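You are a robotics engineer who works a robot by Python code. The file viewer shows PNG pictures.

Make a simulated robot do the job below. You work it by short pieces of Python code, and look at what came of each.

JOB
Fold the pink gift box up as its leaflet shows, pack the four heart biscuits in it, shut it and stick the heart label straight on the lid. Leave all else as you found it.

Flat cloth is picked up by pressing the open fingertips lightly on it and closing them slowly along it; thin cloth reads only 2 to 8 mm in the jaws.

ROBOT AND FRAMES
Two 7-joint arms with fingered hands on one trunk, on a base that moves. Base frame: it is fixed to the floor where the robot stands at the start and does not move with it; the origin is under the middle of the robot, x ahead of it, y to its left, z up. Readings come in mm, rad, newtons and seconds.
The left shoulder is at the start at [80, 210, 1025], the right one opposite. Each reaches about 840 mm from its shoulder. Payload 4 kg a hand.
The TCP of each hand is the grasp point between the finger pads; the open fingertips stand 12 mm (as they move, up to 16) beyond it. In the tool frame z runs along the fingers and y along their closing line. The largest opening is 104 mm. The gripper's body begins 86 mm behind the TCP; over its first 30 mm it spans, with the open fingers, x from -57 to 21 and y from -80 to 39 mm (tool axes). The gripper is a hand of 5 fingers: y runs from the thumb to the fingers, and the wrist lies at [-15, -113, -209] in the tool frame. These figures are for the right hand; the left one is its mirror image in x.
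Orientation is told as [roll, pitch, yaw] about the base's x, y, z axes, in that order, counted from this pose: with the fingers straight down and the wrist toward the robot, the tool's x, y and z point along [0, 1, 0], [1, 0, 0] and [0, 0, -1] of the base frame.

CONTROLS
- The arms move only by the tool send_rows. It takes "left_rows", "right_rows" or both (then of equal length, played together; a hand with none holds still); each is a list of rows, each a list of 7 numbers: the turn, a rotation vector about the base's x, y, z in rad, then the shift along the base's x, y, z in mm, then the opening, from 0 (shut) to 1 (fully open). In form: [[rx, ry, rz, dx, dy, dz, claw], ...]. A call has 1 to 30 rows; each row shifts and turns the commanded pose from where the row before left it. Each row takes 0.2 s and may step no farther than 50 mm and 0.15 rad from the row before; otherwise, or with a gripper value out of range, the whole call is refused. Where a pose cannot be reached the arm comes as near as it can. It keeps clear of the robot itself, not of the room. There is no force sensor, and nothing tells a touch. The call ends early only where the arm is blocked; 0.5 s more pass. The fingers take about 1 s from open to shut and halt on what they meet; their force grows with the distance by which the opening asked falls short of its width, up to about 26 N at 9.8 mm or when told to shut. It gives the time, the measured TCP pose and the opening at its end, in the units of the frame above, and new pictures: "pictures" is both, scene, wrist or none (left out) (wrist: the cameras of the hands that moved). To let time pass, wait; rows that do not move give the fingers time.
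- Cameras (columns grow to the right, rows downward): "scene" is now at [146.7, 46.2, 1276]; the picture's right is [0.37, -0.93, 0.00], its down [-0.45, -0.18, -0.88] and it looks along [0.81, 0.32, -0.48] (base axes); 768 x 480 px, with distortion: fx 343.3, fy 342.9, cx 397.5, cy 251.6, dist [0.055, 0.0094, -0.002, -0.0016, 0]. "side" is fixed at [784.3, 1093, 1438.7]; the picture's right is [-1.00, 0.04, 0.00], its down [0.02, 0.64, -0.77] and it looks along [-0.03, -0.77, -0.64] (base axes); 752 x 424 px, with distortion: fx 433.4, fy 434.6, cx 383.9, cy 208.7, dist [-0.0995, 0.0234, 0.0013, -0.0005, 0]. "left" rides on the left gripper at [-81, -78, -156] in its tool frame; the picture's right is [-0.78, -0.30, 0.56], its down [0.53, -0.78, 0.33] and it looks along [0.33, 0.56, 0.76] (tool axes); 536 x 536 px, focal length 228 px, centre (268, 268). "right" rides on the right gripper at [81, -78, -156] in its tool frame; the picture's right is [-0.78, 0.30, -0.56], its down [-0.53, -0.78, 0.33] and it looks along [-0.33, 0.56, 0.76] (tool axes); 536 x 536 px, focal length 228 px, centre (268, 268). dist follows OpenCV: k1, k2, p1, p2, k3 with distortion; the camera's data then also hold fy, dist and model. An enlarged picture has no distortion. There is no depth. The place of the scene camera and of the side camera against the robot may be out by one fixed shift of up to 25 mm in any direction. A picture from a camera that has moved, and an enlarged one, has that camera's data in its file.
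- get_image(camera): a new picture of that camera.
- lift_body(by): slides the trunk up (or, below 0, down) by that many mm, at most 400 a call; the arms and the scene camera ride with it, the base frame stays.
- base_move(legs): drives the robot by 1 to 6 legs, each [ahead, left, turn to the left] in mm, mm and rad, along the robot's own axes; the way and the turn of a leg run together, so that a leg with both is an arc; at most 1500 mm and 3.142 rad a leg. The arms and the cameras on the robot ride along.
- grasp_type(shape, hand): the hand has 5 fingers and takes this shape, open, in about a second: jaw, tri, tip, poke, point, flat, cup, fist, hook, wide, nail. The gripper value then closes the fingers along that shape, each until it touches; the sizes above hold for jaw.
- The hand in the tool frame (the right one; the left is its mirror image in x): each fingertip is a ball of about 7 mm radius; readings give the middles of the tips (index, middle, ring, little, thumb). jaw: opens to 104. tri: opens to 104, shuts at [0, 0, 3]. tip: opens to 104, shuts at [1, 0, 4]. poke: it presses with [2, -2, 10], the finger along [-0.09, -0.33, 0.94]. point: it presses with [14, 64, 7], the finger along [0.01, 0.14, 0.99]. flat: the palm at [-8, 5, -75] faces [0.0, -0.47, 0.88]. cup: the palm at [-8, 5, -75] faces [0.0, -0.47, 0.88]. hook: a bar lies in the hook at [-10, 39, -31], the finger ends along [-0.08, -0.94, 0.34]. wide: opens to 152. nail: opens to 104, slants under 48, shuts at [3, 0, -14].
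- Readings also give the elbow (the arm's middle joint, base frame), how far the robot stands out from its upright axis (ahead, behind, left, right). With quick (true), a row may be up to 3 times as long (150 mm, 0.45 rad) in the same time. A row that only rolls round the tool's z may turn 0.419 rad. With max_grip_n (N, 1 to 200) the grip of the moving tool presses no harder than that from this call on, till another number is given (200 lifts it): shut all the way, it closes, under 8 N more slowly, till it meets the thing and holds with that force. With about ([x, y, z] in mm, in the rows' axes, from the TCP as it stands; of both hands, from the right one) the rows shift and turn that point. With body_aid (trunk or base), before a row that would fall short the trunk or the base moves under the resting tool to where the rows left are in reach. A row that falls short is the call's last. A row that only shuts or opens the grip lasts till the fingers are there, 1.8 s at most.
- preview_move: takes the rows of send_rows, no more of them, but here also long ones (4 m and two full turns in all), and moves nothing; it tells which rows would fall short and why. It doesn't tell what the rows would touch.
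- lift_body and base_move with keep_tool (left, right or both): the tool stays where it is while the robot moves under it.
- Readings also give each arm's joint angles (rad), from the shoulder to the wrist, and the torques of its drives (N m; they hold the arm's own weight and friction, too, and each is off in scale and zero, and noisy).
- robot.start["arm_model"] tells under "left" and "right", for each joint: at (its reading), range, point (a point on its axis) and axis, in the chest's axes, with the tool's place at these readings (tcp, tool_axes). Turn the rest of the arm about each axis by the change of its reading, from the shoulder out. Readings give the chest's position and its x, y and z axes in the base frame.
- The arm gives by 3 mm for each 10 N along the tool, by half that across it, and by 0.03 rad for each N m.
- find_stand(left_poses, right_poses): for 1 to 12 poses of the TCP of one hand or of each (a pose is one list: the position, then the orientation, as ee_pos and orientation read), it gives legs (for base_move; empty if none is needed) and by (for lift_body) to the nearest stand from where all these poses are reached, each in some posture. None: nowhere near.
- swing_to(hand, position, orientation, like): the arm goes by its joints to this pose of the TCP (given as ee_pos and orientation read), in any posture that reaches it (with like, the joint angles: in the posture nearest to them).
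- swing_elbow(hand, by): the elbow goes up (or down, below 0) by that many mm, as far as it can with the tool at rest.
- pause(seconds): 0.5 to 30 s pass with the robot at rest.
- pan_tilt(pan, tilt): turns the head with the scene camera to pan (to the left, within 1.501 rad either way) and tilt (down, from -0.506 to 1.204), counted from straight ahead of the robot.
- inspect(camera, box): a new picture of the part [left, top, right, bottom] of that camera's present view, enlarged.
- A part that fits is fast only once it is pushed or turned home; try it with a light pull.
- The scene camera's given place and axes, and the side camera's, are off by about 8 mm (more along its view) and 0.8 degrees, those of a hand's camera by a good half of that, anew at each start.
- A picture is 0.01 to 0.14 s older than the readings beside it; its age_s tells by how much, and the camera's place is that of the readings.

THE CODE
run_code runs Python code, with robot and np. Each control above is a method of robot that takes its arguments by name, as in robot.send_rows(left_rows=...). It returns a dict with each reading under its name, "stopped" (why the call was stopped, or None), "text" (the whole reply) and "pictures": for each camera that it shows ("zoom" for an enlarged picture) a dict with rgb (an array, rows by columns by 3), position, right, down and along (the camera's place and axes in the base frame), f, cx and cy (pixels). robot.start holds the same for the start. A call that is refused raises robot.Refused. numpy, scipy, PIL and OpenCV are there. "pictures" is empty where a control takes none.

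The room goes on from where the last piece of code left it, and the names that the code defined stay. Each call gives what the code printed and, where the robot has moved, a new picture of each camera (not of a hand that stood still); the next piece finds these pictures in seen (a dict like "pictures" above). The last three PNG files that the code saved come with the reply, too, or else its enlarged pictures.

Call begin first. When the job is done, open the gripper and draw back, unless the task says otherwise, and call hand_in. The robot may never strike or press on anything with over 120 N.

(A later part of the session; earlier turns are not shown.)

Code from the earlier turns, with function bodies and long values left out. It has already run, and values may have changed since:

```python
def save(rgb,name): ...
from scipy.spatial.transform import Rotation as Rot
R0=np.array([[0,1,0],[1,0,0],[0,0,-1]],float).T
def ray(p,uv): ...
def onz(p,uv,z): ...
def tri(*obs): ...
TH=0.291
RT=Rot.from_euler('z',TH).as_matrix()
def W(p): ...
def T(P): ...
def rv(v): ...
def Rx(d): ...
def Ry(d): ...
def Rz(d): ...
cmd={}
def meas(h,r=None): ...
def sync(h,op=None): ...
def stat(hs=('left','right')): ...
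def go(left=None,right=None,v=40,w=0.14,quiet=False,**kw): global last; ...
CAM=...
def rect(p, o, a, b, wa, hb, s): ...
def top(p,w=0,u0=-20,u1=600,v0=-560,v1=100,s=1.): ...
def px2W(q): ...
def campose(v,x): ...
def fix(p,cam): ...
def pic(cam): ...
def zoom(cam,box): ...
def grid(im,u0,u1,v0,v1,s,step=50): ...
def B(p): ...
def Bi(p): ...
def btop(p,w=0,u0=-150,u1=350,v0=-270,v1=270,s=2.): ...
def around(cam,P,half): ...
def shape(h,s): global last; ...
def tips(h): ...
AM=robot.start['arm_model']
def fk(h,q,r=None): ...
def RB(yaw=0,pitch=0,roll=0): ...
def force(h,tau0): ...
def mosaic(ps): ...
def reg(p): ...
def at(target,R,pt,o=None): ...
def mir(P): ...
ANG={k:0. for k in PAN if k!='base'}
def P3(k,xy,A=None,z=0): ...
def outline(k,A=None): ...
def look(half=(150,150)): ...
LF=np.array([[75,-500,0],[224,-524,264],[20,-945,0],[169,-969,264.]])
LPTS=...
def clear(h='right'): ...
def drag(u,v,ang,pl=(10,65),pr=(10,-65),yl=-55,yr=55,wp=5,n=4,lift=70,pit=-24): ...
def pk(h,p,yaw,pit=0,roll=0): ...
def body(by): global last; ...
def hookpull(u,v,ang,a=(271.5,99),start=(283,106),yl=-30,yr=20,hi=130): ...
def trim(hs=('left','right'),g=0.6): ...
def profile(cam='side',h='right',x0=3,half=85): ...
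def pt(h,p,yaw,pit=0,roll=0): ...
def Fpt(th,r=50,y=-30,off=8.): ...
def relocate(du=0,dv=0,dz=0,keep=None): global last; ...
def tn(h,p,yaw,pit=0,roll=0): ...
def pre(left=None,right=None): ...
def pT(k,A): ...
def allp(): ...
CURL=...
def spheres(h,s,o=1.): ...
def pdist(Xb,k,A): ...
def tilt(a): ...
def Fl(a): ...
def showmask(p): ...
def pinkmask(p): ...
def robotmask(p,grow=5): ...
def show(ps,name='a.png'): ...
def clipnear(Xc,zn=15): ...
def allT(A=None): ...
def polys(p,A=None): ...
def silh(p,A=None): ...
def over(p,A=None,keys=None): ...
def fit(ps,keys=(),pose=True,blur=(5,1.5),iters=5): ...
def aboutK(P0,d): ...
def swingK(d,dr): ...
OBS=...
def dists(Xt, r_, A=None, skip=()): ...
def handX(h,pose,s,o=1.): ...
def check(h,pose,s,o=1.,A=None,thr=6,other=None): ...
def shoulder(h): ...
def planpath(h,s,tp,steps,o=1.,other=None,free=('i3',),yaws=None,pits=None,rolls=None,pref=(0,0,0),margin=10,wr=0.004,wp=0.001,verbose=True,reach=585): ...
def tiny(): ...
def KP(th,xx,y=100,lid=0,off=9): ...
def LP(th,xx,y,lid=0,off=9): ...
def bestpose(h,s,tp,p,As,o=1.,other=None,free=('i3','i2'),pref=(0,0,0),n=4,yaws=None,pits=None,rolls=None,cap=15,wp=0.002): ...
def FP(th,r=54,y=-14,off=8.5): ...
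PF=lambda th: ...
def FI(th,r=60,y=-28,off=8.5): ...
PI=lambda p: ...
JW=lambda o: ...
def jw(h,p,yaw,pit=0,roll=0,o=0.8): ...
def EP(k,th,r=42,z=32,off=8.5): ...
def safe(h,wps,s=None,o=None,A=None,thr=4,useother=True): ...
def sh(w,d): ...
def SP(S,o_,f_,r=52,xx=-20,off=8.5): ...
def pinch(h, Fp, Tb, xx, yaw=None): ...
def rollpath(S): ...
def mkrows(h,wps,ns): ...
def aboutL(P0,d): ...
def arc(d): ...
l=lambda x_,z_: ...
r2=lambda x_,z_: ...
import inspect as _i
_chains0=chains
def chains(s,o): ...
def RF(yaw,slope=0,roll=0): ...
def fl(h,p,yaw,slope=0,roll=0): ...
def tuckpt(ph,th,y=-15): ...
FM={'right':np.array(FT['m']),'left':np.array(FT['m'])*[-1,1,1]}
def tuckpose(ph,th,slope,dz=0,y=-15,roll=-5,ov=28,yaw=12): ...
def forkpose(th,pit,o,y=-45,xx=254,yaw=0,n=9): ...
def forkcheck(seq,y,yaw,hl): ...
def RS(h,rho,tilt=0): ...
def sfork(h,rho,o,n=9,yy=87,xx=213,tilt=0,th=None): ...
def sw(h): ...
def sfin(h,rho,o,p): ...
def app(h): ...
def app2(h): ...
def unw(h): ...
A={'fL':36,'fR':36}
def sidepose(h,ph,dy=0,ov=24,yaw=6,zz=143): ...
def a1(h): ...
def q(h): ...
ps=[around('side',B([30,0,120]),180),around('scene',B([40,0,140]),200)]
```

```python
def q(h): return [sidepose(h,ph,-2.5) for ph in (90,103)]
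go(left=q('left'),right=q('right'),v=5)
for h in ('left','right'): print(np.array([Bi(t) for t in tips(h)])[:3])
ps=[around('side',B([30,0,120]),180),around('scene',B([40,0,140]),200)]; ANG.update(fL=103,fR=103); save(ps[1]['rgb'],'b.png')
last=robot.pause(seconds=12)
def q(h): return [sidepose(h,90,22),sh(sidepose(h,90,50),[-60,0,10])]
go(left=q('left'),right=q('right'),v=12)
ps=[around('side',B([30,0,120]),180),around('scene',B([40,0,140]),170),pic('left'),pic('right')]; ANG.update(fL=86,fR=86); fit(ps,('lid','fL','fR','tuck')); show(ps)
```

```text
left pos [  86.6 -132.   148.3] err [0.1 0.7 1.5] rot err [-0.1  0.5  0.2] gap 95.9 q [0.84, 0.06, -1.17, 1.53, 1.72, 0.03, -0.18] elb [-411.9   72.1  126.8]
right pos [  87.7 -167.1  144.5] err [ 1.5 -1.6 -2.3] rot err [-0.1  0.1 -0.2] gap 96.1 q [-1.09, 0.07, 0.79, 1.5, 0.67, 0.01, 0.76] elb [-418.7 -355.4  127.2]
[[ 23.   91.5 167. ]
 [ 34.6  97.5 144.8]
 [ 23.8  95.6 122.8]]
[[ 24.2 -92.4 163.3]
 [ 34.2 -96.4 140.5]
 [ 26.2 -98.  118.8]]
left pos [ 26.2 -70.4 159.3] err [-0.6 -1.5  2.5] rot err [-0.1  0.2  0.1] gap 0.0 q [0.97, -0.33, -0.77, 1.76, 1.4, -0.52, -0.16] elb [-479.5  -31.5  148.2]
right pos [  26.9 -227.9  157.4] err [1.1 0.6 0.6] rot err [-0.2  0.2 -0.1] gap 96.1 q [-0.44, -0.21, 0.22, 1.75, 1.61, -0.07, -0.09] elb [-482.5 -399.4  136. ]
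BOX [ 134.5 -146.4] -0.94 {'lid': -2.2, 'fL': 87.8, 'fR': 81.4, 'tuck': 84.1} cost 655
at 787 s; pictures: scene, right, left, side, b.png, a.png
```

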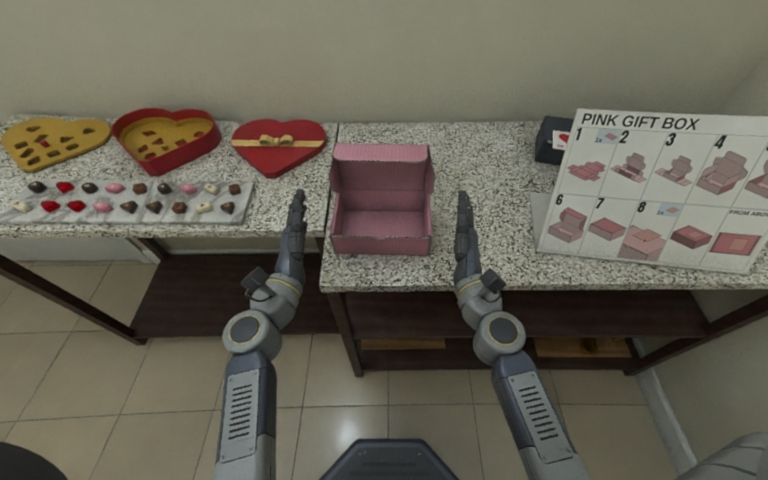

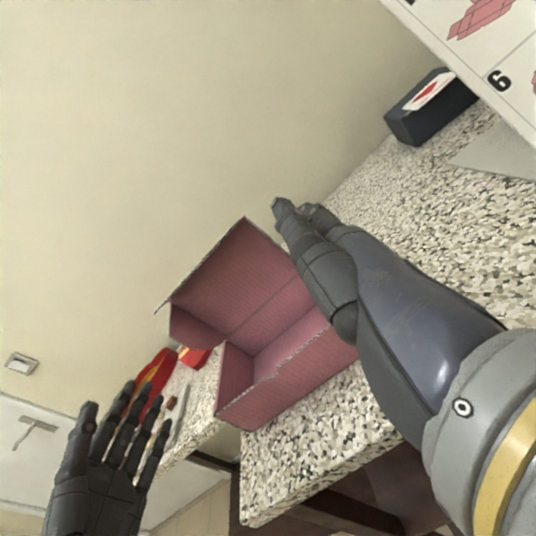

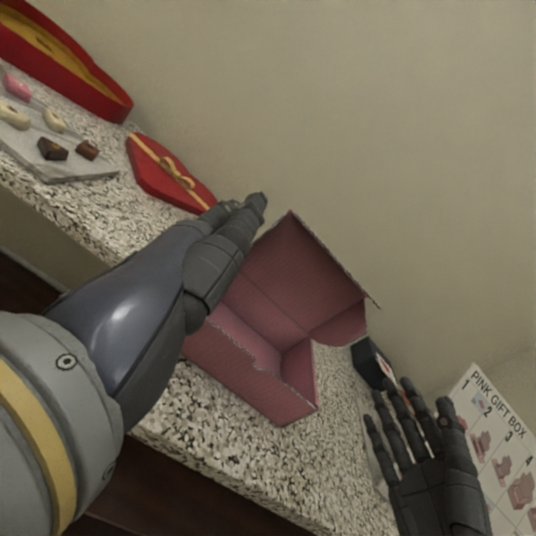

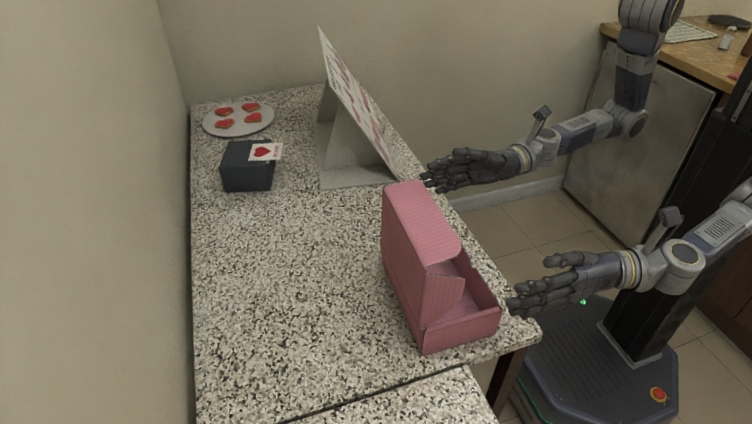

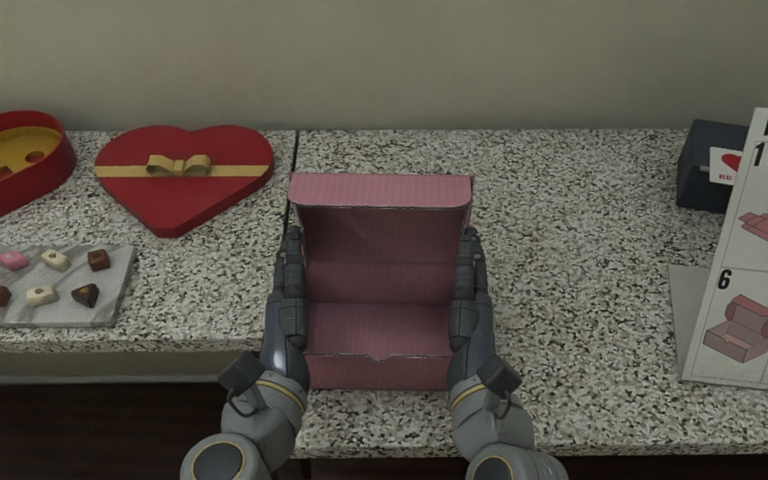

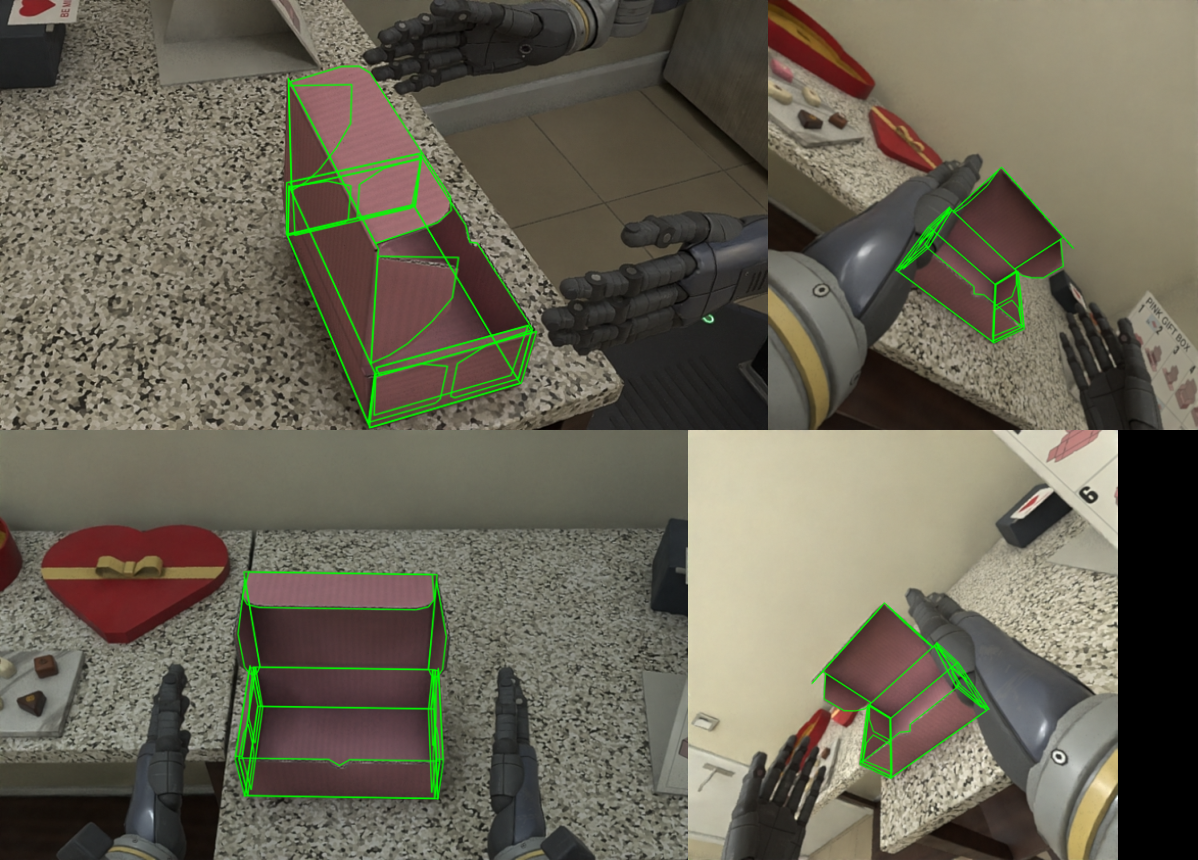

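```python
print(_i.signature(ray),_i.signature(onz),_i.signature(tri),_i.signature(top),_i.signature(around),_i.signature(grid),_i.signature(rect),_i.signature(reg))
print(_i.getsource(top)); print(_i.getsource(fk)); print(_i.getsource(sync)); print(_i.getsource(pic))
go(left=[(cmd['left'][0]+[-40,60,110],cmd['left'][1],None)],right=[(cmd['right'][0]+[-40,-60,110],cmd['right'][1],None)],quiet=True)
shape('left','jaw'); shape('right','jaw')
wl=[(np.array([-40,60,260.]),RB(-10,-40),0.5)]; wr=[(np.array([-40,-370,260.]),RB(10,-40),0.5)]
pre(left=wl,right=wr); go(left=wl,right=wr)
relocate(dz=150)
print(last['stands out'])
r=robot.pan_tilt(pan=-0.75,tilt=1.1); p=r['pictures']['scene']; save(pic('scene')['rgb'],'a.png')
p=zoom('side',[480,200,752,424]); save(p['rgb'],'b.png')
```

```text
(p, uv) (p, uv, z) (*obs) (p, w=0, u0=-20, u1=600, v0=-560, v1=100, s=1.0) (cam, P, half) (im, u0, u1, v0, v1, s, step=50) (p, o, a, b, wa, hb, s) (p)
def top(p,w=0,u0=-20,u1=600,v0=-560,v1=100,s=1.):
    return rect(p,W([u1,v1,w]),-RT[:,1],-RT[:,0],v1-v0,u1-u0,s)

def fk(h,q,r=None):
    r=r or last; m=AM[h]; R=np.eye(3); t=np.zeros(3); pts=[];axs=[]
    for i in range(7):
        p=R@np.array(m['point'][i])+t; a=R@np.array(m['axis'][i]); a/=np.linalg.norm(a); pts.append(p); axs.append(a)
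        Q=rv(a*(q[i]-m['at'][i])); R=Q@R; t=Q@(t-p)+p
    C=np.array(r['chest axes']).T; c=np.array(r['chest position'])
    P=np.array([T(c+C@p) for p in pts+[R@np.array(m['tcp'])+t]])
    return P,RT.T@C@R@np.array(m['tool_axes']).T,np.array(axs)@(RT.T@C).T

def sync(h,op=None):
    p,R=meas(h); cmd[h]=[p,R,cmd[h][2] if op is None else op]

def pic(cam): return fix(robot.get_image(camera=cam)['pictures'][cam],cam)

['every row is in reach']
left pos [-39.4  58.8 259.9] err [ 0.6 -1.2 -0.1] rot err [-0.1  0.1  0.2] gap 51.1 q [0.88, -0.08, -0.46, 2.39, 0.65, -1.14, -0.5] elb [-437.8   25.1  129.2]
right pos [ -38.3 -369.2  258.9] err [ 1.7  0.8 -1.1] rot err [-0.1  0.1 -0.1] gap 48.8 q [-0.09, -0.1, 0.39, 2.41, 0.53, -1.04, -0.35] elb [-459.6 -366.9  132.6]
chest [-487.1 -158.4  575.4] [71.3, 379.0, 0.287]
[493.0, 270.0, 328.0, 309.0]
at 797 s; pictures: scene, right, left, side, a.png, b.png
```

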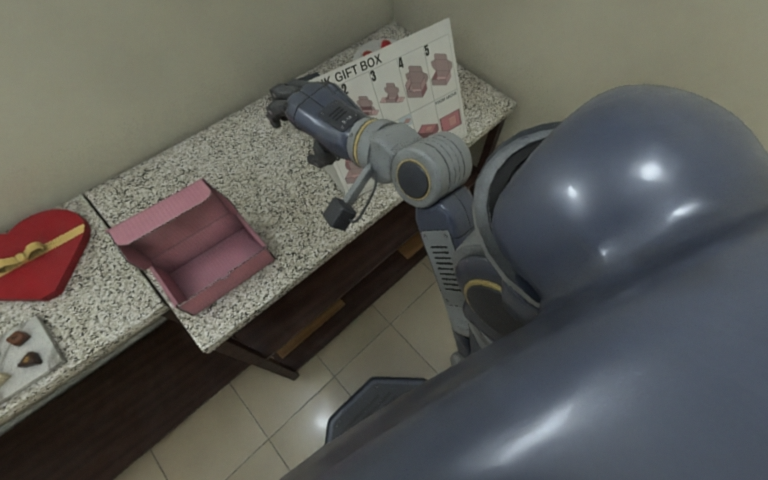

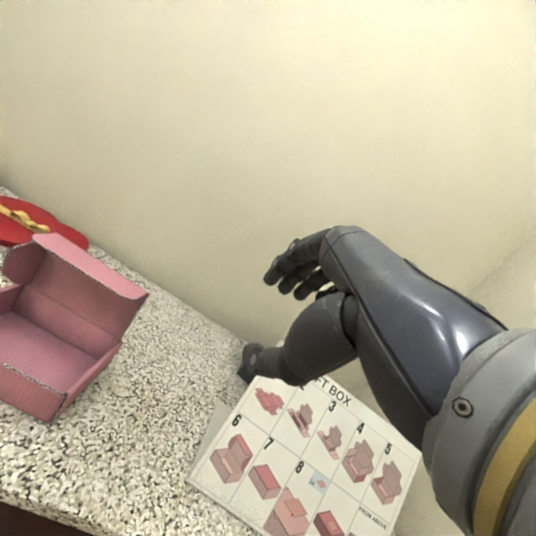

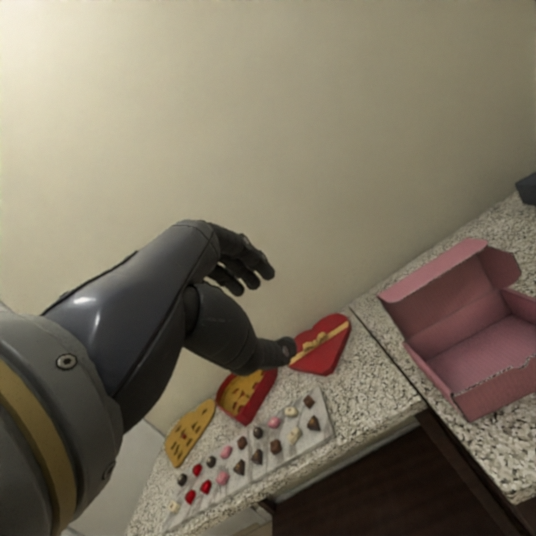

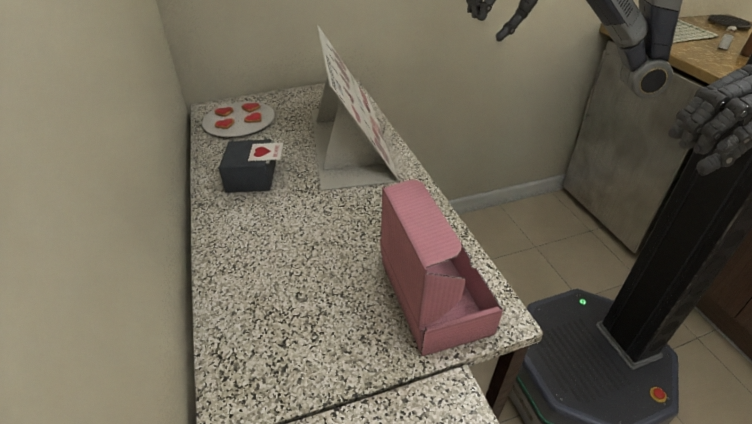

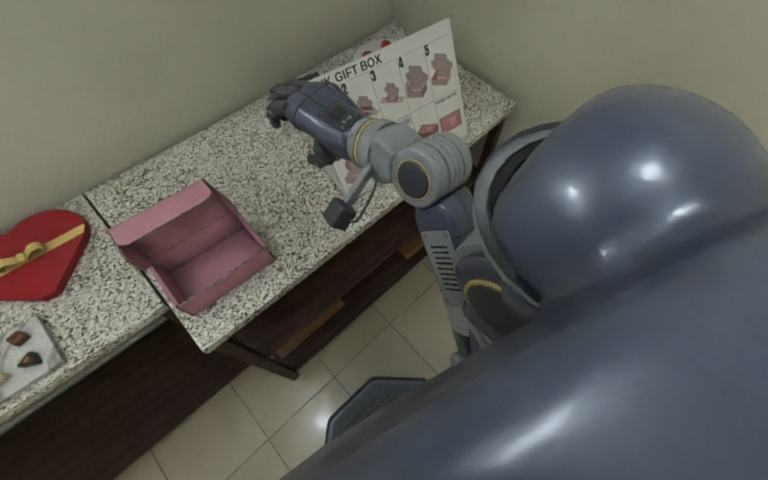

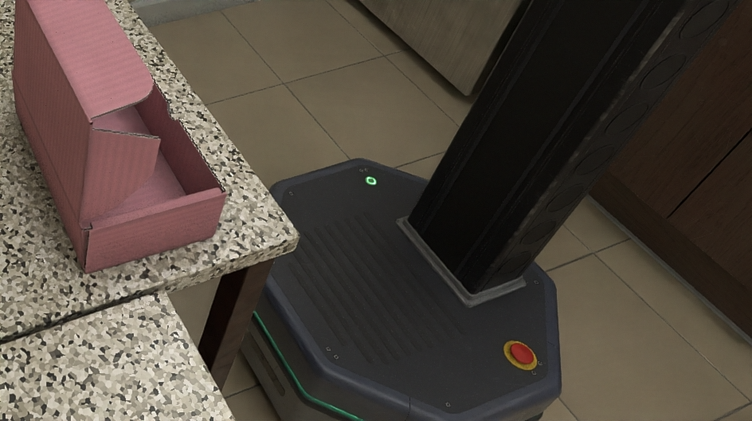

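```python
print([T(onz(p,uv,0)) for uv in [(150,24),(250,2),(470,97),(640,245)]])
c=T(last['chest position'])
for z in (200,250,300):
    print(z,[np.round((T(onz(p,uv,z))-c)[:2]) for uv in [(360,158),(275,183),(330,368),(440,420),(560,392),(552,278)]])
ps=pic('scene')
print([T(onz(ps,uv,0)) for uv in [(293,379)]], [T(onz(ps,uv,800.8)) for uv in [(516,103),(393,22),(467,146),(205,352)]])
s2=pic('side')
print('TR',T(tri((ps,(449,18)),(s2,(319,26)))[0]) if False else tri((ps,(449,18)),(s2,(319,26))))
```

```text
[array([ -525.5, -1159.7,  -800.8]), array([ -862.9, -1156.5,  -800.8]), array([-1199.6,  -621.5,  -800.8]), array([-1214.6,  -143.4,  -800.8])]
200 [array([-137., -267.]), array([  70., -268.]), array([198.,  86.]), array([ 85., 210.]), array([-130.,  237.]), array([-288.,   77.])]
250 [array([ -96., -237.]), array([ 103., -238.]), array([226., 101.]), array([117., 220.]), array([-90., 246.]), array([-241.,   92.])]
300 [array([ -55., -208.]), array([ 135., -209.]), array([253., 116.]), array([149., 230.]), array([-49., 255.]), array([-194.,  108.])]
[array([   3.3,   -9. , -800.8])] [array([   -8.1, -1126.8,     0. ]), array([  559.9, -1115.7,     0. ]), array([ -20.9, -881.6,    0. ]), array([-30.7,  -9.8,   0. ])]
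TR (array([ 915.9, -180.4, 1058.7]), [0.9, 0.9])
at 797 s; pictures: none, as the robot has not moved
```

```python
print(T([915.9,-180.4,1058.7]))
def basepose():
    x,y,a=last['robot x, y, heading']; q=T([x,y,0]); return q[0],q[1],np.degrees(a-TH)
def drive(u=None,v=None,hd=None,keep=None):
    global last
    kw={'keep_tool':keep} if keep else {}
    u0,v0,h0=basepose()
    if hd is not None and abs(hd-h0)>0.7:
        last=robot.base_move(legs=[[0,0,float(np.radians(hd-h0))]],**kw)
        if last['stopped']: print('BASE',last['stopped'])
        u0,v0,h0=basepose()
    d=np.array([(u if u is not None else u0)-u0,(v if v is not None else v0)-v0,0]); e=Rz(-h0)@d
    if np.linalg.norm(d)>3:
        last=robot.base_move(legs=[[float(e[0]),float(e[1]),0]],**kw)
        if last['stopped']: print('BASE',last['stopped'])
    sync('left');sync('right'); print('base',np.round(basepose(),1),'z',round(T(last['chest position'])[2]),'t',last['t'])
print(basepose())
drive(hd=50); drive(-420,-790)
last=robot.pan_tilt(pan=-0.9,tilt=0.85)
print(last['stands out']); stat()
```

```text
[ 159.3 -938.6  257.9]
(np.float64(-489.28024746727925), np.float64(-160.36249386423864), np.float64(-0.2291831180523295))
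base [-484.4 -158.7   50.5] z 576 t 799.7
base [-421.1 -790.1   50.6] z 575 t 803.4
[493.0, 270.0, 328.0, 309.0]
left pos [-304.4 -306.   410.6] err [ 1.3 -2.   0.5] rot err [0.1 0.1 0.1] gap 51.4 q [0.94, -0.07, -0.52, 2.4, 0.64, -1.15, -0.49] elb [-529.8 -635.9  275.7]
right pos [  29.3 -576.2  410.2] err [ 0.6 -2.3  0.3] rot err [0.2 0.1 0.2] gap 51.9 q [-0.1, -0.1, 0.4, 2.41, 0.53, -1.05, -0.35] elb [-236.7 -892.6  277.6]
at 805 s; pictures: scene, right, left, side
```

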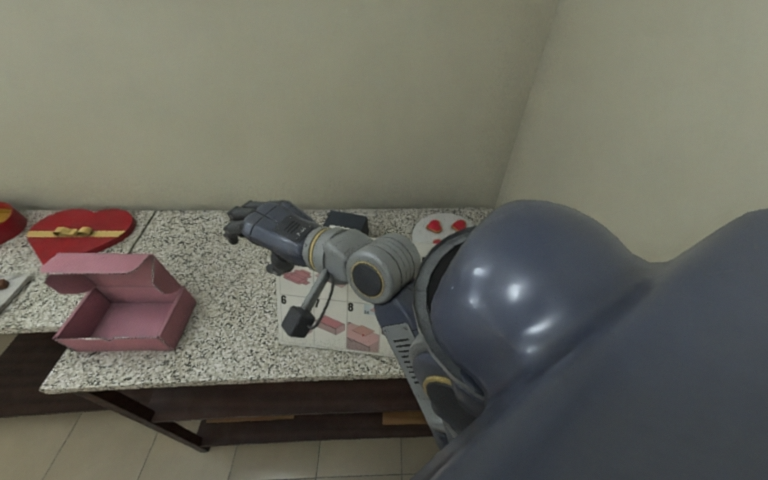

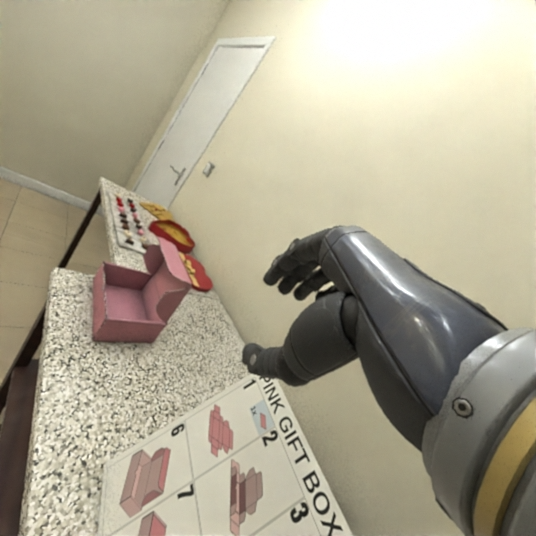

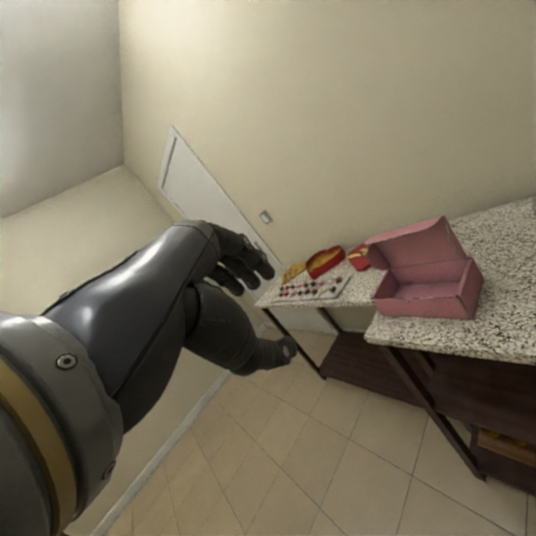

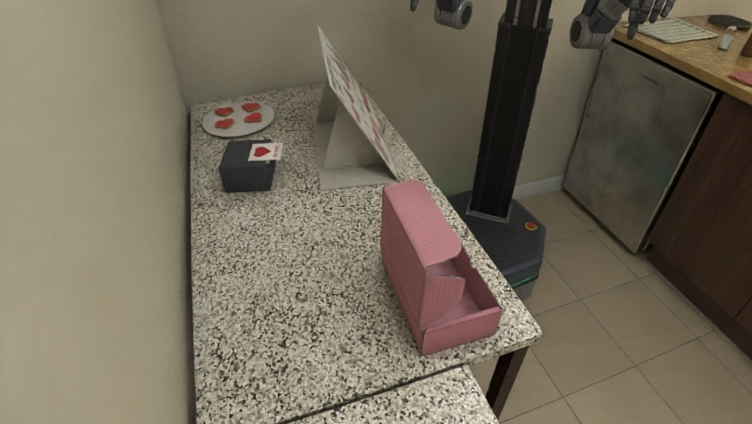

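```python
print(LF, LPTS.shape)
LF=np.array([[75,-500,0],[224,-524,262],[10,-915,0],[159,-939,260]],float)
LPTS=np.array([LF[0]+a*(LF[1]-LF[0])+b*(LF[2]-LF[0]) for a in np.linspace(0,1,16) for b in np.linspace(0,1,22)])
OBS+= [(np.array([375,-700,0]),np.array([505,-560,85])),(np.array([-2000,-1400,-800]),np.array([900,-1160,1500]))]
def RTb(yaw=0,pitch=0,roll=0): return Rz(yaw)@Ry(pitch)@Rx(roll)@R0
def armclr(h='right'):
    P,R,_=fk(h,last[h+'_joint angles']); return 'leaflet %d wall %d elbow %s wrist %s'%(clear(h),P[1:7,1].min()+1157,np.round(P[3]),np.round(P[5]))
drive(-322,-765)
w1=(np.array([260,-720,400.]),RTb(20,-35),0.7); w2=(np.array([380,-900,360.]),RTb(-5,-25),0.7)
pre(right=[w1,w2]); go(right=[w1]); print(armclr()); go(right=[w2]); print(armclr())
```

```text
[[  75. -500.    0.]
 [ 224. -524.  264.]
 [  20. -945.    0.]
 [ 169. -969.  264.]] (387, 3)
base [-317.7 -767.    50.9] z 575 t 806.4
['every row is in reach']
right pos [ 258.6 -722.2  401.1] err [-1.4 -2.2  1.1] rot err [-0.1  0.  -0.1] gap 72.5 q [0.13, -0.0, 0.6, 2.39, 0.2, -1.14, -0.15] elb [-124.5 -840.3  276.9]
leaflet 155 wall 317 elbow [-125. -840.  276.] wrist [  64. -811.  508.]
right pos [ 378.8 -899.5  360.4] err [-1.2  0.5  0.4] rot err [ 0.1 -0.1 -0.1] gap 72.5 q [0.48, 0.46, 0.75, 1.94, 0.03, -1.24, -0.37] elb [  -1.4 -776.   300. ]
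leaflet 167 wall 251 elbow [   2. -777.  300.] wrist [ 188. -900.  502.]
at 810 s; pictures: scene, right, left, side
```

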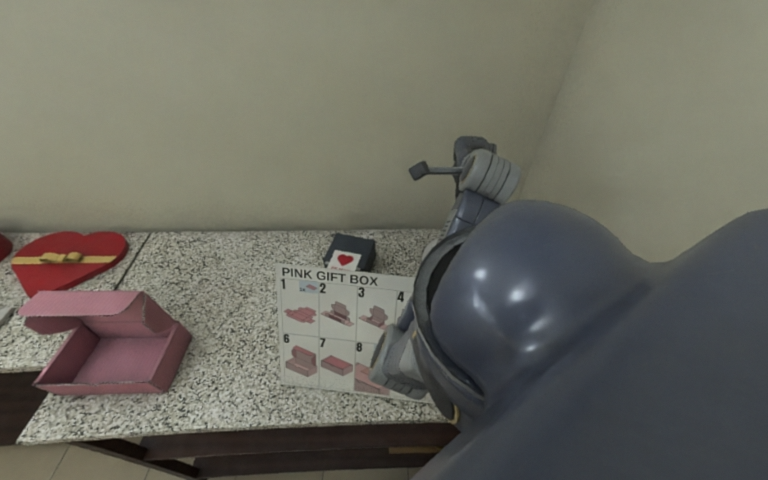

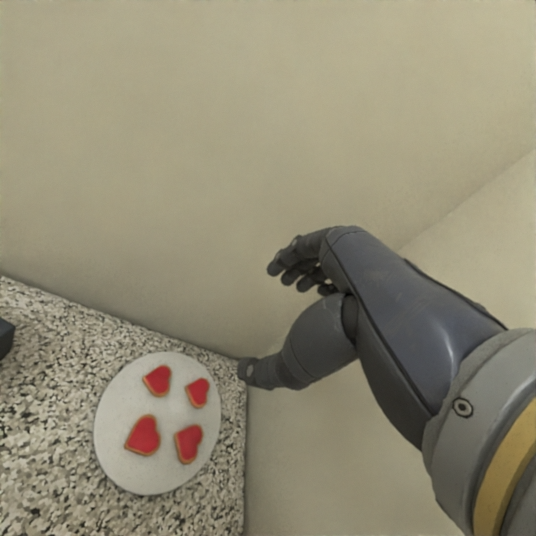

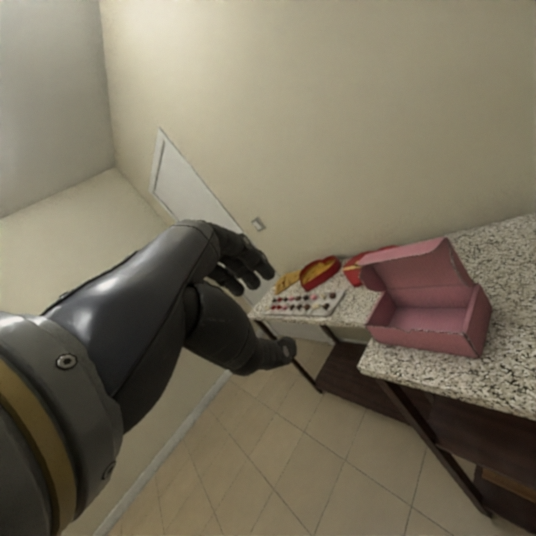

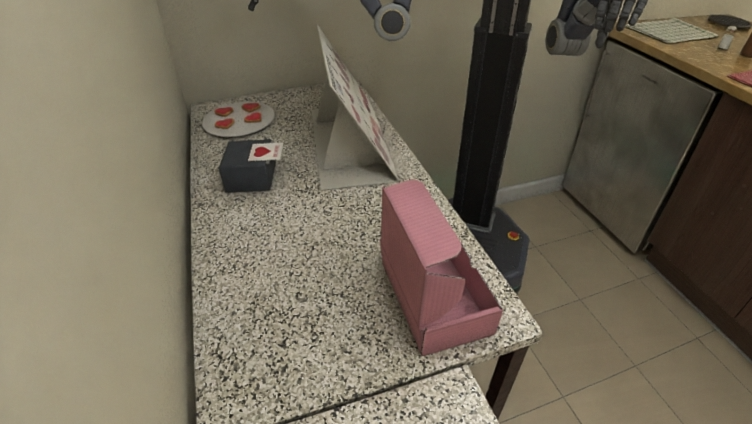

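```python
print(AM['right']['range'])
from scipy.optimize import least_squares
def ik(h,pose,q0,elb=None,we=0.02,r=None):
    lo,hi=np.array(AM[h]['range']).T
    def res(q):
        P,R,_=fk(h,q,r); e=[P[7]-pose[0],200*Rot.from_matrix(R@pose[1].T).as_rotvec()]
        e.append(we*(P[3]-elb) if elb is not None else 0.5*(q-q0))
        return np.concatenate(e)
    s=least_squares(res,np.clip(q0,lo+0.03,hi-0.03),bounds=(lo+0.02,hi-0.02),max_nfev=60); return s.x,np.linalg.norm(s.fun[:6])
def armd(h,q,r=None):
    P,R,_=fk(h,q,r); S=np.vstack([np.linspace(P[i],P[i+1],10) for i in range(1,7)]+[[P[7]+R@CAM[h][0]]])
    return round(float(np.min(np.linalg.norm(S[:,None]-LPTS[None],axis=2)))),round(P[1:7,1].min()+1157),np.round(P[3])
pr=pic('right'); z=around('right',[430,-960,15],70); save(z['rgb'],'a.png')
im=top(z,16,300,560,-1080,-820,3); save(grid(im,300,560,-1080,-820,3,step=20),'b.png')
print(shoulder('right'))
for nm_,P_,yaws in [('FL',(385,-931),(-45,0,45)),('FR',(386,-1004),(-45,0,45)),('BL',(472,-922),(-45,0,45)),('BR',(471,-1003),(-45,0,45))]:
    for ya in yaws:
        pose=(np.array([*P_,18.]),RTb(ya,0)); o=[]
        for el in ([100,-900,900],[100,-1200,700]):
            q,e=ik('right',pose,np.array([0.3,1.7,-1.5,1,1.5,-0.7,0.]),np.array(el,float),0.01); o.append((round(e,1),armd('right',q),np.round(q,1).tolist()))
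        print(nm_,ya,o)
```

```text
[[-1.8675, 1.8675], [-1.15192, 2.16421], [-2.56563, 2.56563], [0.03491, 2.56563], [-2.86234, 2.86234], [-2.00713, 2.00713], [-3.00197, 3.00197]]
[-103.  -837.3  575.4]
FL -45 [(np.float64(0.0), (90, 204, array([ 157., -953.,  479.])), [1.3, 1.2, -2.5, 0.9, 0.9, -0.7, 2.2]), (np.float64(0.0), (85, 187, array([ 142., -970.,  463.])), [1.3, 1.1, -2.4, 0.9, 0.8, -0.8, 2.1])]
FL 0 [(np.float64(0.0), (79, 146, array([  123., -1011.,   480.])), [1.5, 1.2, -2.5, 0.9, 0.2, -0.2, 2.0]), (np.float64(0.0), (79, 145, array([  122., -1012.,   479.])), [1.5, 1.2, -2.5, 0.9, 0.2, -0.2, 2.0])]
FL 45 [(np.float64(0.1), (107, 135, array([   98., -1011.,   435.])), [1.5, 1.0, -2.2, 0.5, 2.8, -0.6, -1.7]), (np.float64(0.1), (107, 135, array([   98., -1011.,   435.])), [1.5, 1.0, -2.2, 0.5, 2.8, -0.6, -1.7])]
FR -45 [(np.float64(0.0), (92, 167, array([ 136., -990.,  476.])), [1.4, 1.2, -2.5, 0.8, 0.9, -0.6, 2.0]), (np.float64(0.0), (90, 161, array([ 130., -996.,  470.])), [1.4, 1.2, -2.5, 0.8, 0.8, -0.6, 2.0])]
FR 0 [(np.float64(0.1), (106, 122, array([   98., -1035.,   472.])), [1.6, 1.2, -2.5, 0.8, 2.8, -0.0, -0.8]), (np.float64(0.0), (106, 122, array([   98., -1035.,   471.])), [1.6, 1.2, -2.5, 0.8, 2.8, -0.0, -0.8])]
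FR 45 [(np.float64(3.1), (112, 65, array([  99., -990.,  413.])), [1.5, 1.0, -2.1, 0.1, 2.8, -0.9, -1.8]), (np.float64(3.1), (112, 65, array([  99., -990.,  413.])), [1.5, 1.0, -2.1, 0.1, 2.8, -0.9, -1.8])]
BL -45 [(np.float64(0.2), (103, 275, array([ 157., -868.,  427.])), [1.0, 1.0, -2.5, 0.1, 1.6, -0.6, 1.5]), (np.float64(0.2), (100, 275, array([ 150., -878.,  418.])), [1.0, 1.0, -2.2, 0.1, 1.2, -0.6, 1.5])]
BL 0 [(np.float64(0.1), (110, 220, array([ 150., -933.,  443.])), [1.2, 1.1, -2.5, 0.3, 2.7, -0.2, -0.3]), (np.float64(0.1), (106, 215, array([ 142., -942.,  436.])), [1.2, 1.0, -2.3, 0.3, 2.3, -0.2, -0.2])]
BL 45 [(np.float64(29.5), (105, 165, array([ 131., -941.,  418.])), [1.2, 1.0, -2.0, 0.1, 2.8, -0.7, -1.6]), (np.float64(29.5), (105, 165, array([ 131., -941.,  418.])), [1.2, 1.0, -2.0, 0.1, 2.8, -0.7, -1.6])]
BR -45 [(np.float64(4.0), (101, 194, array([ 146., -904.,  421.])), [1.1, 1.0, -2.5, 0.1, 1.7, -0.5, 1.2]), (np.float64(4.0), (100, 194, array([ 142., -909.,  416.])), [1.1, 1.0, -2.3, 0.1, 1.4, -0.5, 1.2])]
BR 0 [(np.float64(5.4), (96, 142, array([ 126., -950.,  417.])), [1.3, 1.0, -2.3, 0.1, 2.8, -0.4, -0.8]), (np.float64(5.4), (96, 142, array([ 126., -950.,  417.])), [1.3, 1.0, -2.3, 0.1, 2.8, -0.4, -0.8])]
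BR 45 [(np.float64(48.0), (114, 103, array([ 118., -971.,  422.])), [1.4, 1.0, -2.0, 0.1, 2.8, -0.7, -1.7]), (np.float64(48.0), (114, 103, array([ 118., -971.,  422.])), [1.4, 1.0, -2.0, 0.1, 2.8, -0.7, -1.7])]
at 810 s; pictures: a.png, b.png
```

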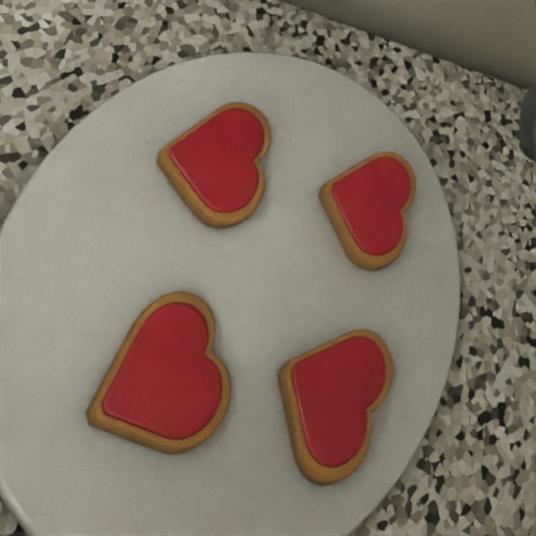

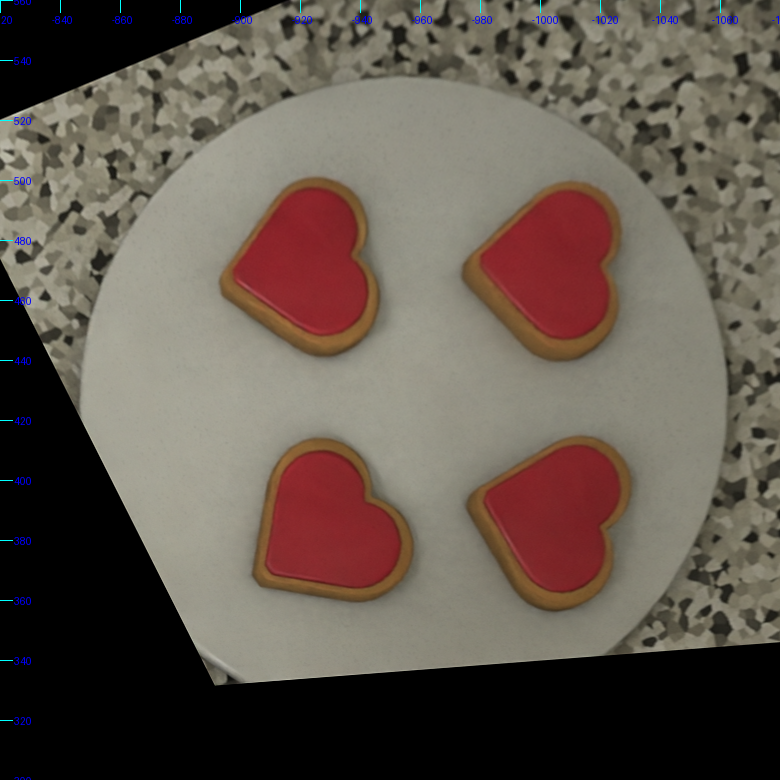

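```python
w=(np.array([420,-650,330.]),RTb(-10,-15),0.7)
pre(right=[w]); go(right=[w]); print(armclr())
shape('right','tri'); print(last['right_fingertips'])
last=robot.swing_elbow(hand='right',by=120); sync('right'); print(last['stopped'],armclr(),last['right_joint angles'])
```

```text
['every row is in reach']
right pos [ 417.9 -648.9  329.2] err [-2.1  1.1 -0.8] rot err [-0.5 -0.   0.3] gap 72.5 q [0.02, 0.72, 0.54, 1.48, -0.74, -1.24, 0.37] elb [   6.  -688.2  338.1]
leaflet 180 wall 320 elbow [   7. -689.  338.] wrist [ 254. -638.  502.]
[[9.1, 57.9, 2.4], [-9.2, 59.8, 4.2], [-24.7, -6.7, -52.1], [-35.7, -9.4, -57.9], [0.2, -59.1, 1.6]]
None leaflet 206 wall 320 elbow [ -35. -570.  458.] wrist [ 254. -638.  503.] [-0.356, 1.176, 1.393, 1.475, -1.168, -0.789, 0.009]
at 816 s; pictures: scene, right, side
```

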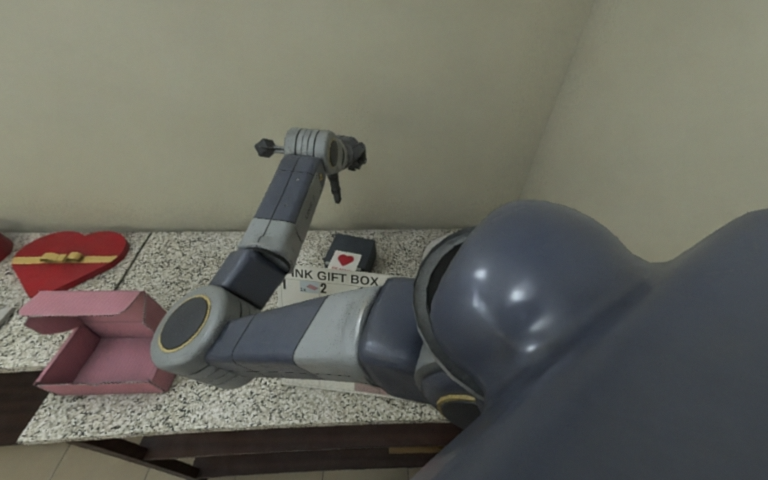

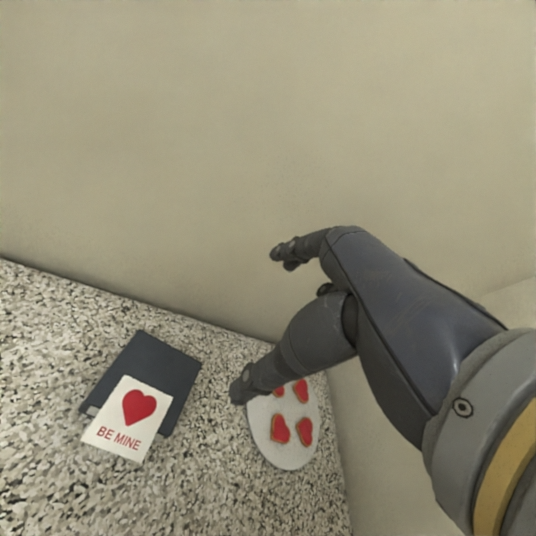

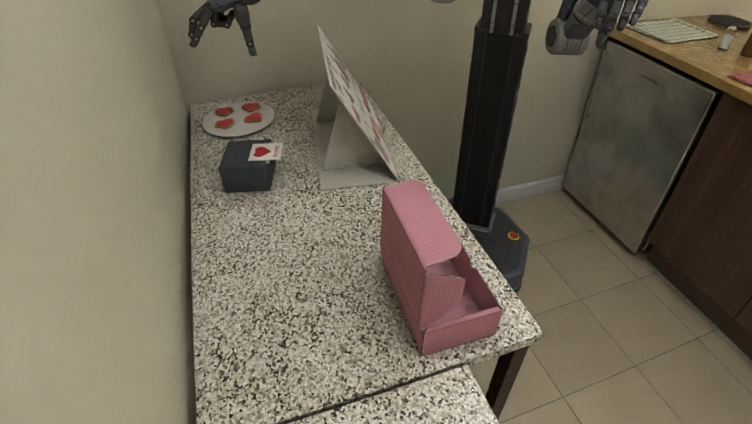

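```python
zl1=around('right',[420,-630,80],75); save(zl1['rgb'],'a.png')
G={'FL':((385,-931),-9),'FR':((386,-1004),-54),'BL':((472,-922),-34),'BR':((471,-1003),-42)}
import copy
def fakelast(du=0,dv=0,dz=0):
    r=dict(last); r['chest position']=(np.array(last['chest position'])+RT@np.array([du,dv,dz])).tolist(); return r
for dz,dv in ((0,0),(-30,0),(-30,-60),(50,0)):
  r=fakelast(0,dv,dz)
  for k,(P_,ya) in G.items():
    pose=(np.array([*P_,18.]),RTb(ya,0)); o=[]
    for el,q0 in (([100,-800,900],[0.3,1.4,2.2,0.8,-1.8,-0.5,0.]),([100,-500,500],[0.3,1.2,1.4,0.8,-1.2,-0.7,0.])):
        q,e=ik('right',pose,np.array(q0),np.array(el,float),0.01,r); d=armd('right',q,r); o.append((round(float(e),1),d[0],d[2].tolist(),np.round(q,1).tolist()))
    print(dz,dv,k,o)
```

```text
0 0 FL [(0.0, 81, [177.0, -797.0, 481.0], [0.8, 1.2, 2.5, 0.9, -0.5, -0.4, -2.0]), (0.0, 53, [124.0, -739.0, 409.0], [0.6, 1.0, 2.0, 0.9, -0.4, -0.5, -1.3])]
0 0 FR [(0.1, 92, [164.0, -785.0, 454.0], [0.7, 1.1, 2.3, 0.7, -2.8, -0.2, 1.2]), (0.0, 71, [131.0, -758.0, 409.0], [0.6, 1.0, 1.9, 0.7, -1.9, -0.3, 0.7])]
0 0 BL [(0.1, 101, [155.0, -809.0, 428.0], [0.8, 1.0, 2.3, 0.2, -2.8, -0.3, 1.0]), (0.1, 91, [140.0, -798.0, 408.0], [0.8, 1.0, 1.8, 0.2, -2.2, -0.4, 0.9])]
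0 0 BR [(4.4, 98, [147.0, -866.0, 415.0], [1.1, 1.0, 2.2, 0.1, -2.8, -0.4, 1.1]), (4.4, 96, [139.0, -860.0, 403.0], [1.1, 1.0, 1.6, 0.1, -2.3, -0.4, 1.1])]
-30 0 FL [(0.0, 82, [183.0, -788.0, 478.0], [0.8, 1.3, 2.5, 1.0, -0.5, -0.4, -2.0]), (0.0, 53, [133.0, -725.0, 400.0], [0.5, 1.0, 2.0, 1.0, -0.4, -0.6, -1.4])]
-30 0 FR [(0.1, 95, [175.0, -778.0, 456.0], [0.7, 1.2, 2.4, 0.9, -2.8, -0.2, 1.1]), (0.0, 69, [139.0, -741.0, 400.0], [0.6, 1.0, 2.0, 0.9, -1.7, -0.3, 0.5])]
-30 0 BL [(0.1, 109, [171.0, -789.0, 437.0], [0.8, 1.2, 2.4, 0.5, -2.8, -0.3, 0.9]), (0.1, 88, [147.0, -765.0, 400.0], [0.7, 1.0, 1.9, 0.5, -2.0, -0.4, 0.6])]
-30 0 BR [(0.1, 108, [168.0, -843.0, 422.0], [1.0, 1.1, 2.3, 0.3, -2.8, -0.4, 0.9]), (0.1, 92, [152.0, -824.0, 392.0], [0.9, 1.0, 1.8, 0.3, -2.1, -0.4, 0.8])]
-30 -60 FL [(0.0, 80, [171.0, -799.0, 479.0], [0.6, 1.3, 2.5, 1.1, -0.4, -0.4, -2.0]), (0.0, 52, [116.0, -746.0, 410.0], [0.4, 1.1, 2.1, 1.1, -0.5, -0.5, -1.3])]
-30 -60 FR [(0.1, 92, [160.0, -790.0, 454.0], [0.6, 1.2, 2.4, 0.9, -2.8, -0.2, 1.3]), (0.0, 69, [126.0, -763.0, 408.0], [0.4, 1.1, 2.0, 0.9, -2.0, -0.3, 0.8])]
-30 -60 BL [(0.1, 105, [159.0, -809.0, 433.0], [0.6, 1.1, 2.3, 0.5, -2.8, -0.3, 1.1]), (0.1, 88, [139.0, -794.0, 404.0], [0.6, 1.1, 1.9, 0.5, -2.2, -0.4, 0.8])]
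-30 -60 BR [(0.1, 112, [167.0, -855.0, 427.0], [0.8, 1.1, 2.3, 0.4, -2.8, -0.4, 1.1]), (0.1, 94, [148.0, -839.0, 396.0], [0.7, 1.0, 1.8, 0.4, -2.2, -0.4, 0.9])]
50 0 FL [(0.0, 78, [159.0, -820.0, 485.0], [0.9, 1.0, 2.5, 0.7, -0.4, -0.3, -2.0]), (0.0, 57, [109.0, -771.0, 426.0], [0.7, 0.8, 1.9, 0.7, -0.3, -0.4, -1.3])]
50 0 FR [(0.1, 85, [136.0, -812.0, 449.0], [0.9, 0.9, 2.1, 0.4, -2.8, -0.3, 1.4]), (0.1, 75, [117.0, -801.0, 427.0], [0.8, 0.8, 1.8, 0.4, -2.3, -0.4, 1.2])]
50 0 BL [(20.4, 97, [130.0, -830.0, 439.0], [0.9, 0.9, 2.0, 0.1, -2.8, -0.3, 1.2]), (20.4, 96, [124.0, -827.0, 432.0], [0.9, 0.9, 1.7, 0.1, -2.5, -0.3, 1.2])]
50 0 BR [(31.8, 101, [131.0, -863.0, 442.0], [1.1, 0.9, 2.0, 0.1, -2.8, -0.3, 1.3]), (31.8, 100, [123.0, -859.0, 432.0], [1.1, 0.9, 1.6, 0.1, -2.4, -0.3, 1.2])]
at 816 s; pictures: a.png
```

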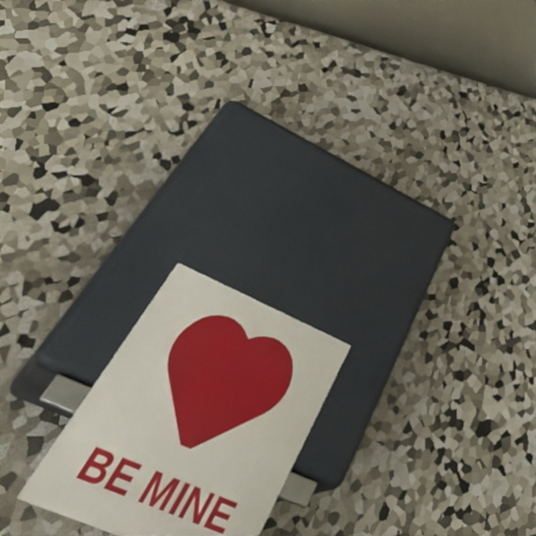

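```python
_chains1=chains
def chains(s,o):
    if s=='tri':
        j=_chains0('jaw',o); return dict(CURL,i=[(a+2,b,c) for a,b,c in j['i']],m=[(a+2,b,c) for a,b,c in j['m']],t=j['t'])
    return _chains1(s,o)
def elbup(by=150):
    global last
    last=robot.swing_elbow(hand='right',by=by); p,R,o=cmd['right']; print('elb',last['stopped'],armclr(),np.round(last['right_joint angles'],1))
def steps(wps,n=1,minc=72,v=30,w=0.12,**kw):
    for w_ in wps:
        p0,R0_,o0=cmd['right']; dr=Rot.from_matrix(w_[1]@R0_.T).as_rotvec()
        for t in np.linspace(0,1,n+1)[1:]:
            go(right=[(p0+(w_[0]-p0)*t,rv(dr*t)@R0_,w_[2] if len(w_)>2 else None)],v=v,w=w,quiet=True,**kw); c=clear()
            print(np.round(meas('right')[0]),armclr(),np.round(last['right_joint angles'],1))
            if c<minc: raise RuntimeError('near leaflet')
elbup(200)
steps([(np.array([430,-860,250.]),RTb(-30,-5),0.62)],n=2)
body(-30); elbup(60)
steps([(np.array([440,-930,130.]),RTb(-34,0),0.62)],n=2)
za=around('right',[430,-960,15],80); save(za['rgb'],'a.png'); print(last['right_fingertips'])
```

```text
elb None leaflet 206 wall 319 elbow [   5. -569.  656.] wrist [ 255. -638.  503.] [-0.2  1.8  2.1  1.5 -1.8 -0.2 -0.1]
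[ 426. -755.  292.] leaflet 209 wall 319 elbow [  88. -639.  694.] wrist [ 280. -721.  478.] [ 0.1  1.9  2.4  1.5 -1.8  0.  -0.4]
[ 429. -859.  252.] leaflet 217 wall 321 elbow [ 143. -693.  671.] wrist [ 310. -809.  449.] [ 0.4  1.8  2.5  1.4 -2.  -0.  -0.2]
None [-316.9 -763.4  547.5]
elb None leaflet 216 wall 319 elbow [ 132. -695.  665.] wrist [ 307. -811.  450.] [ 0.4  1.9  2.5  1.4 -2.2 -0.1  0. ]
[ 435. -893.  188.] leaflet 198 wall 289 elbow [ 167. -729.  623.] wrist [ 324. -844.  394.] [ 0.5  1.8  2.6  1.3 -2.2 -0.1 -0. ]
[ 440. -926.  131.] leaflet 179 wall 255 elbow [ 185. -753.  567.] wrist [ 339. -878.  341.] [ 0.6  1.6  2.5  1.1 -2.2 -0.1  0. ]
[[8.6, 39.4, 4.0], [-9.0, 38.7, 4.1], [-25.2, -7.1, -54.9], [-36.1, -8.0, -61.5], [-0.3, -39.1, 3.2]]
at 825 s; pictures: scene, right, side, a.png
```

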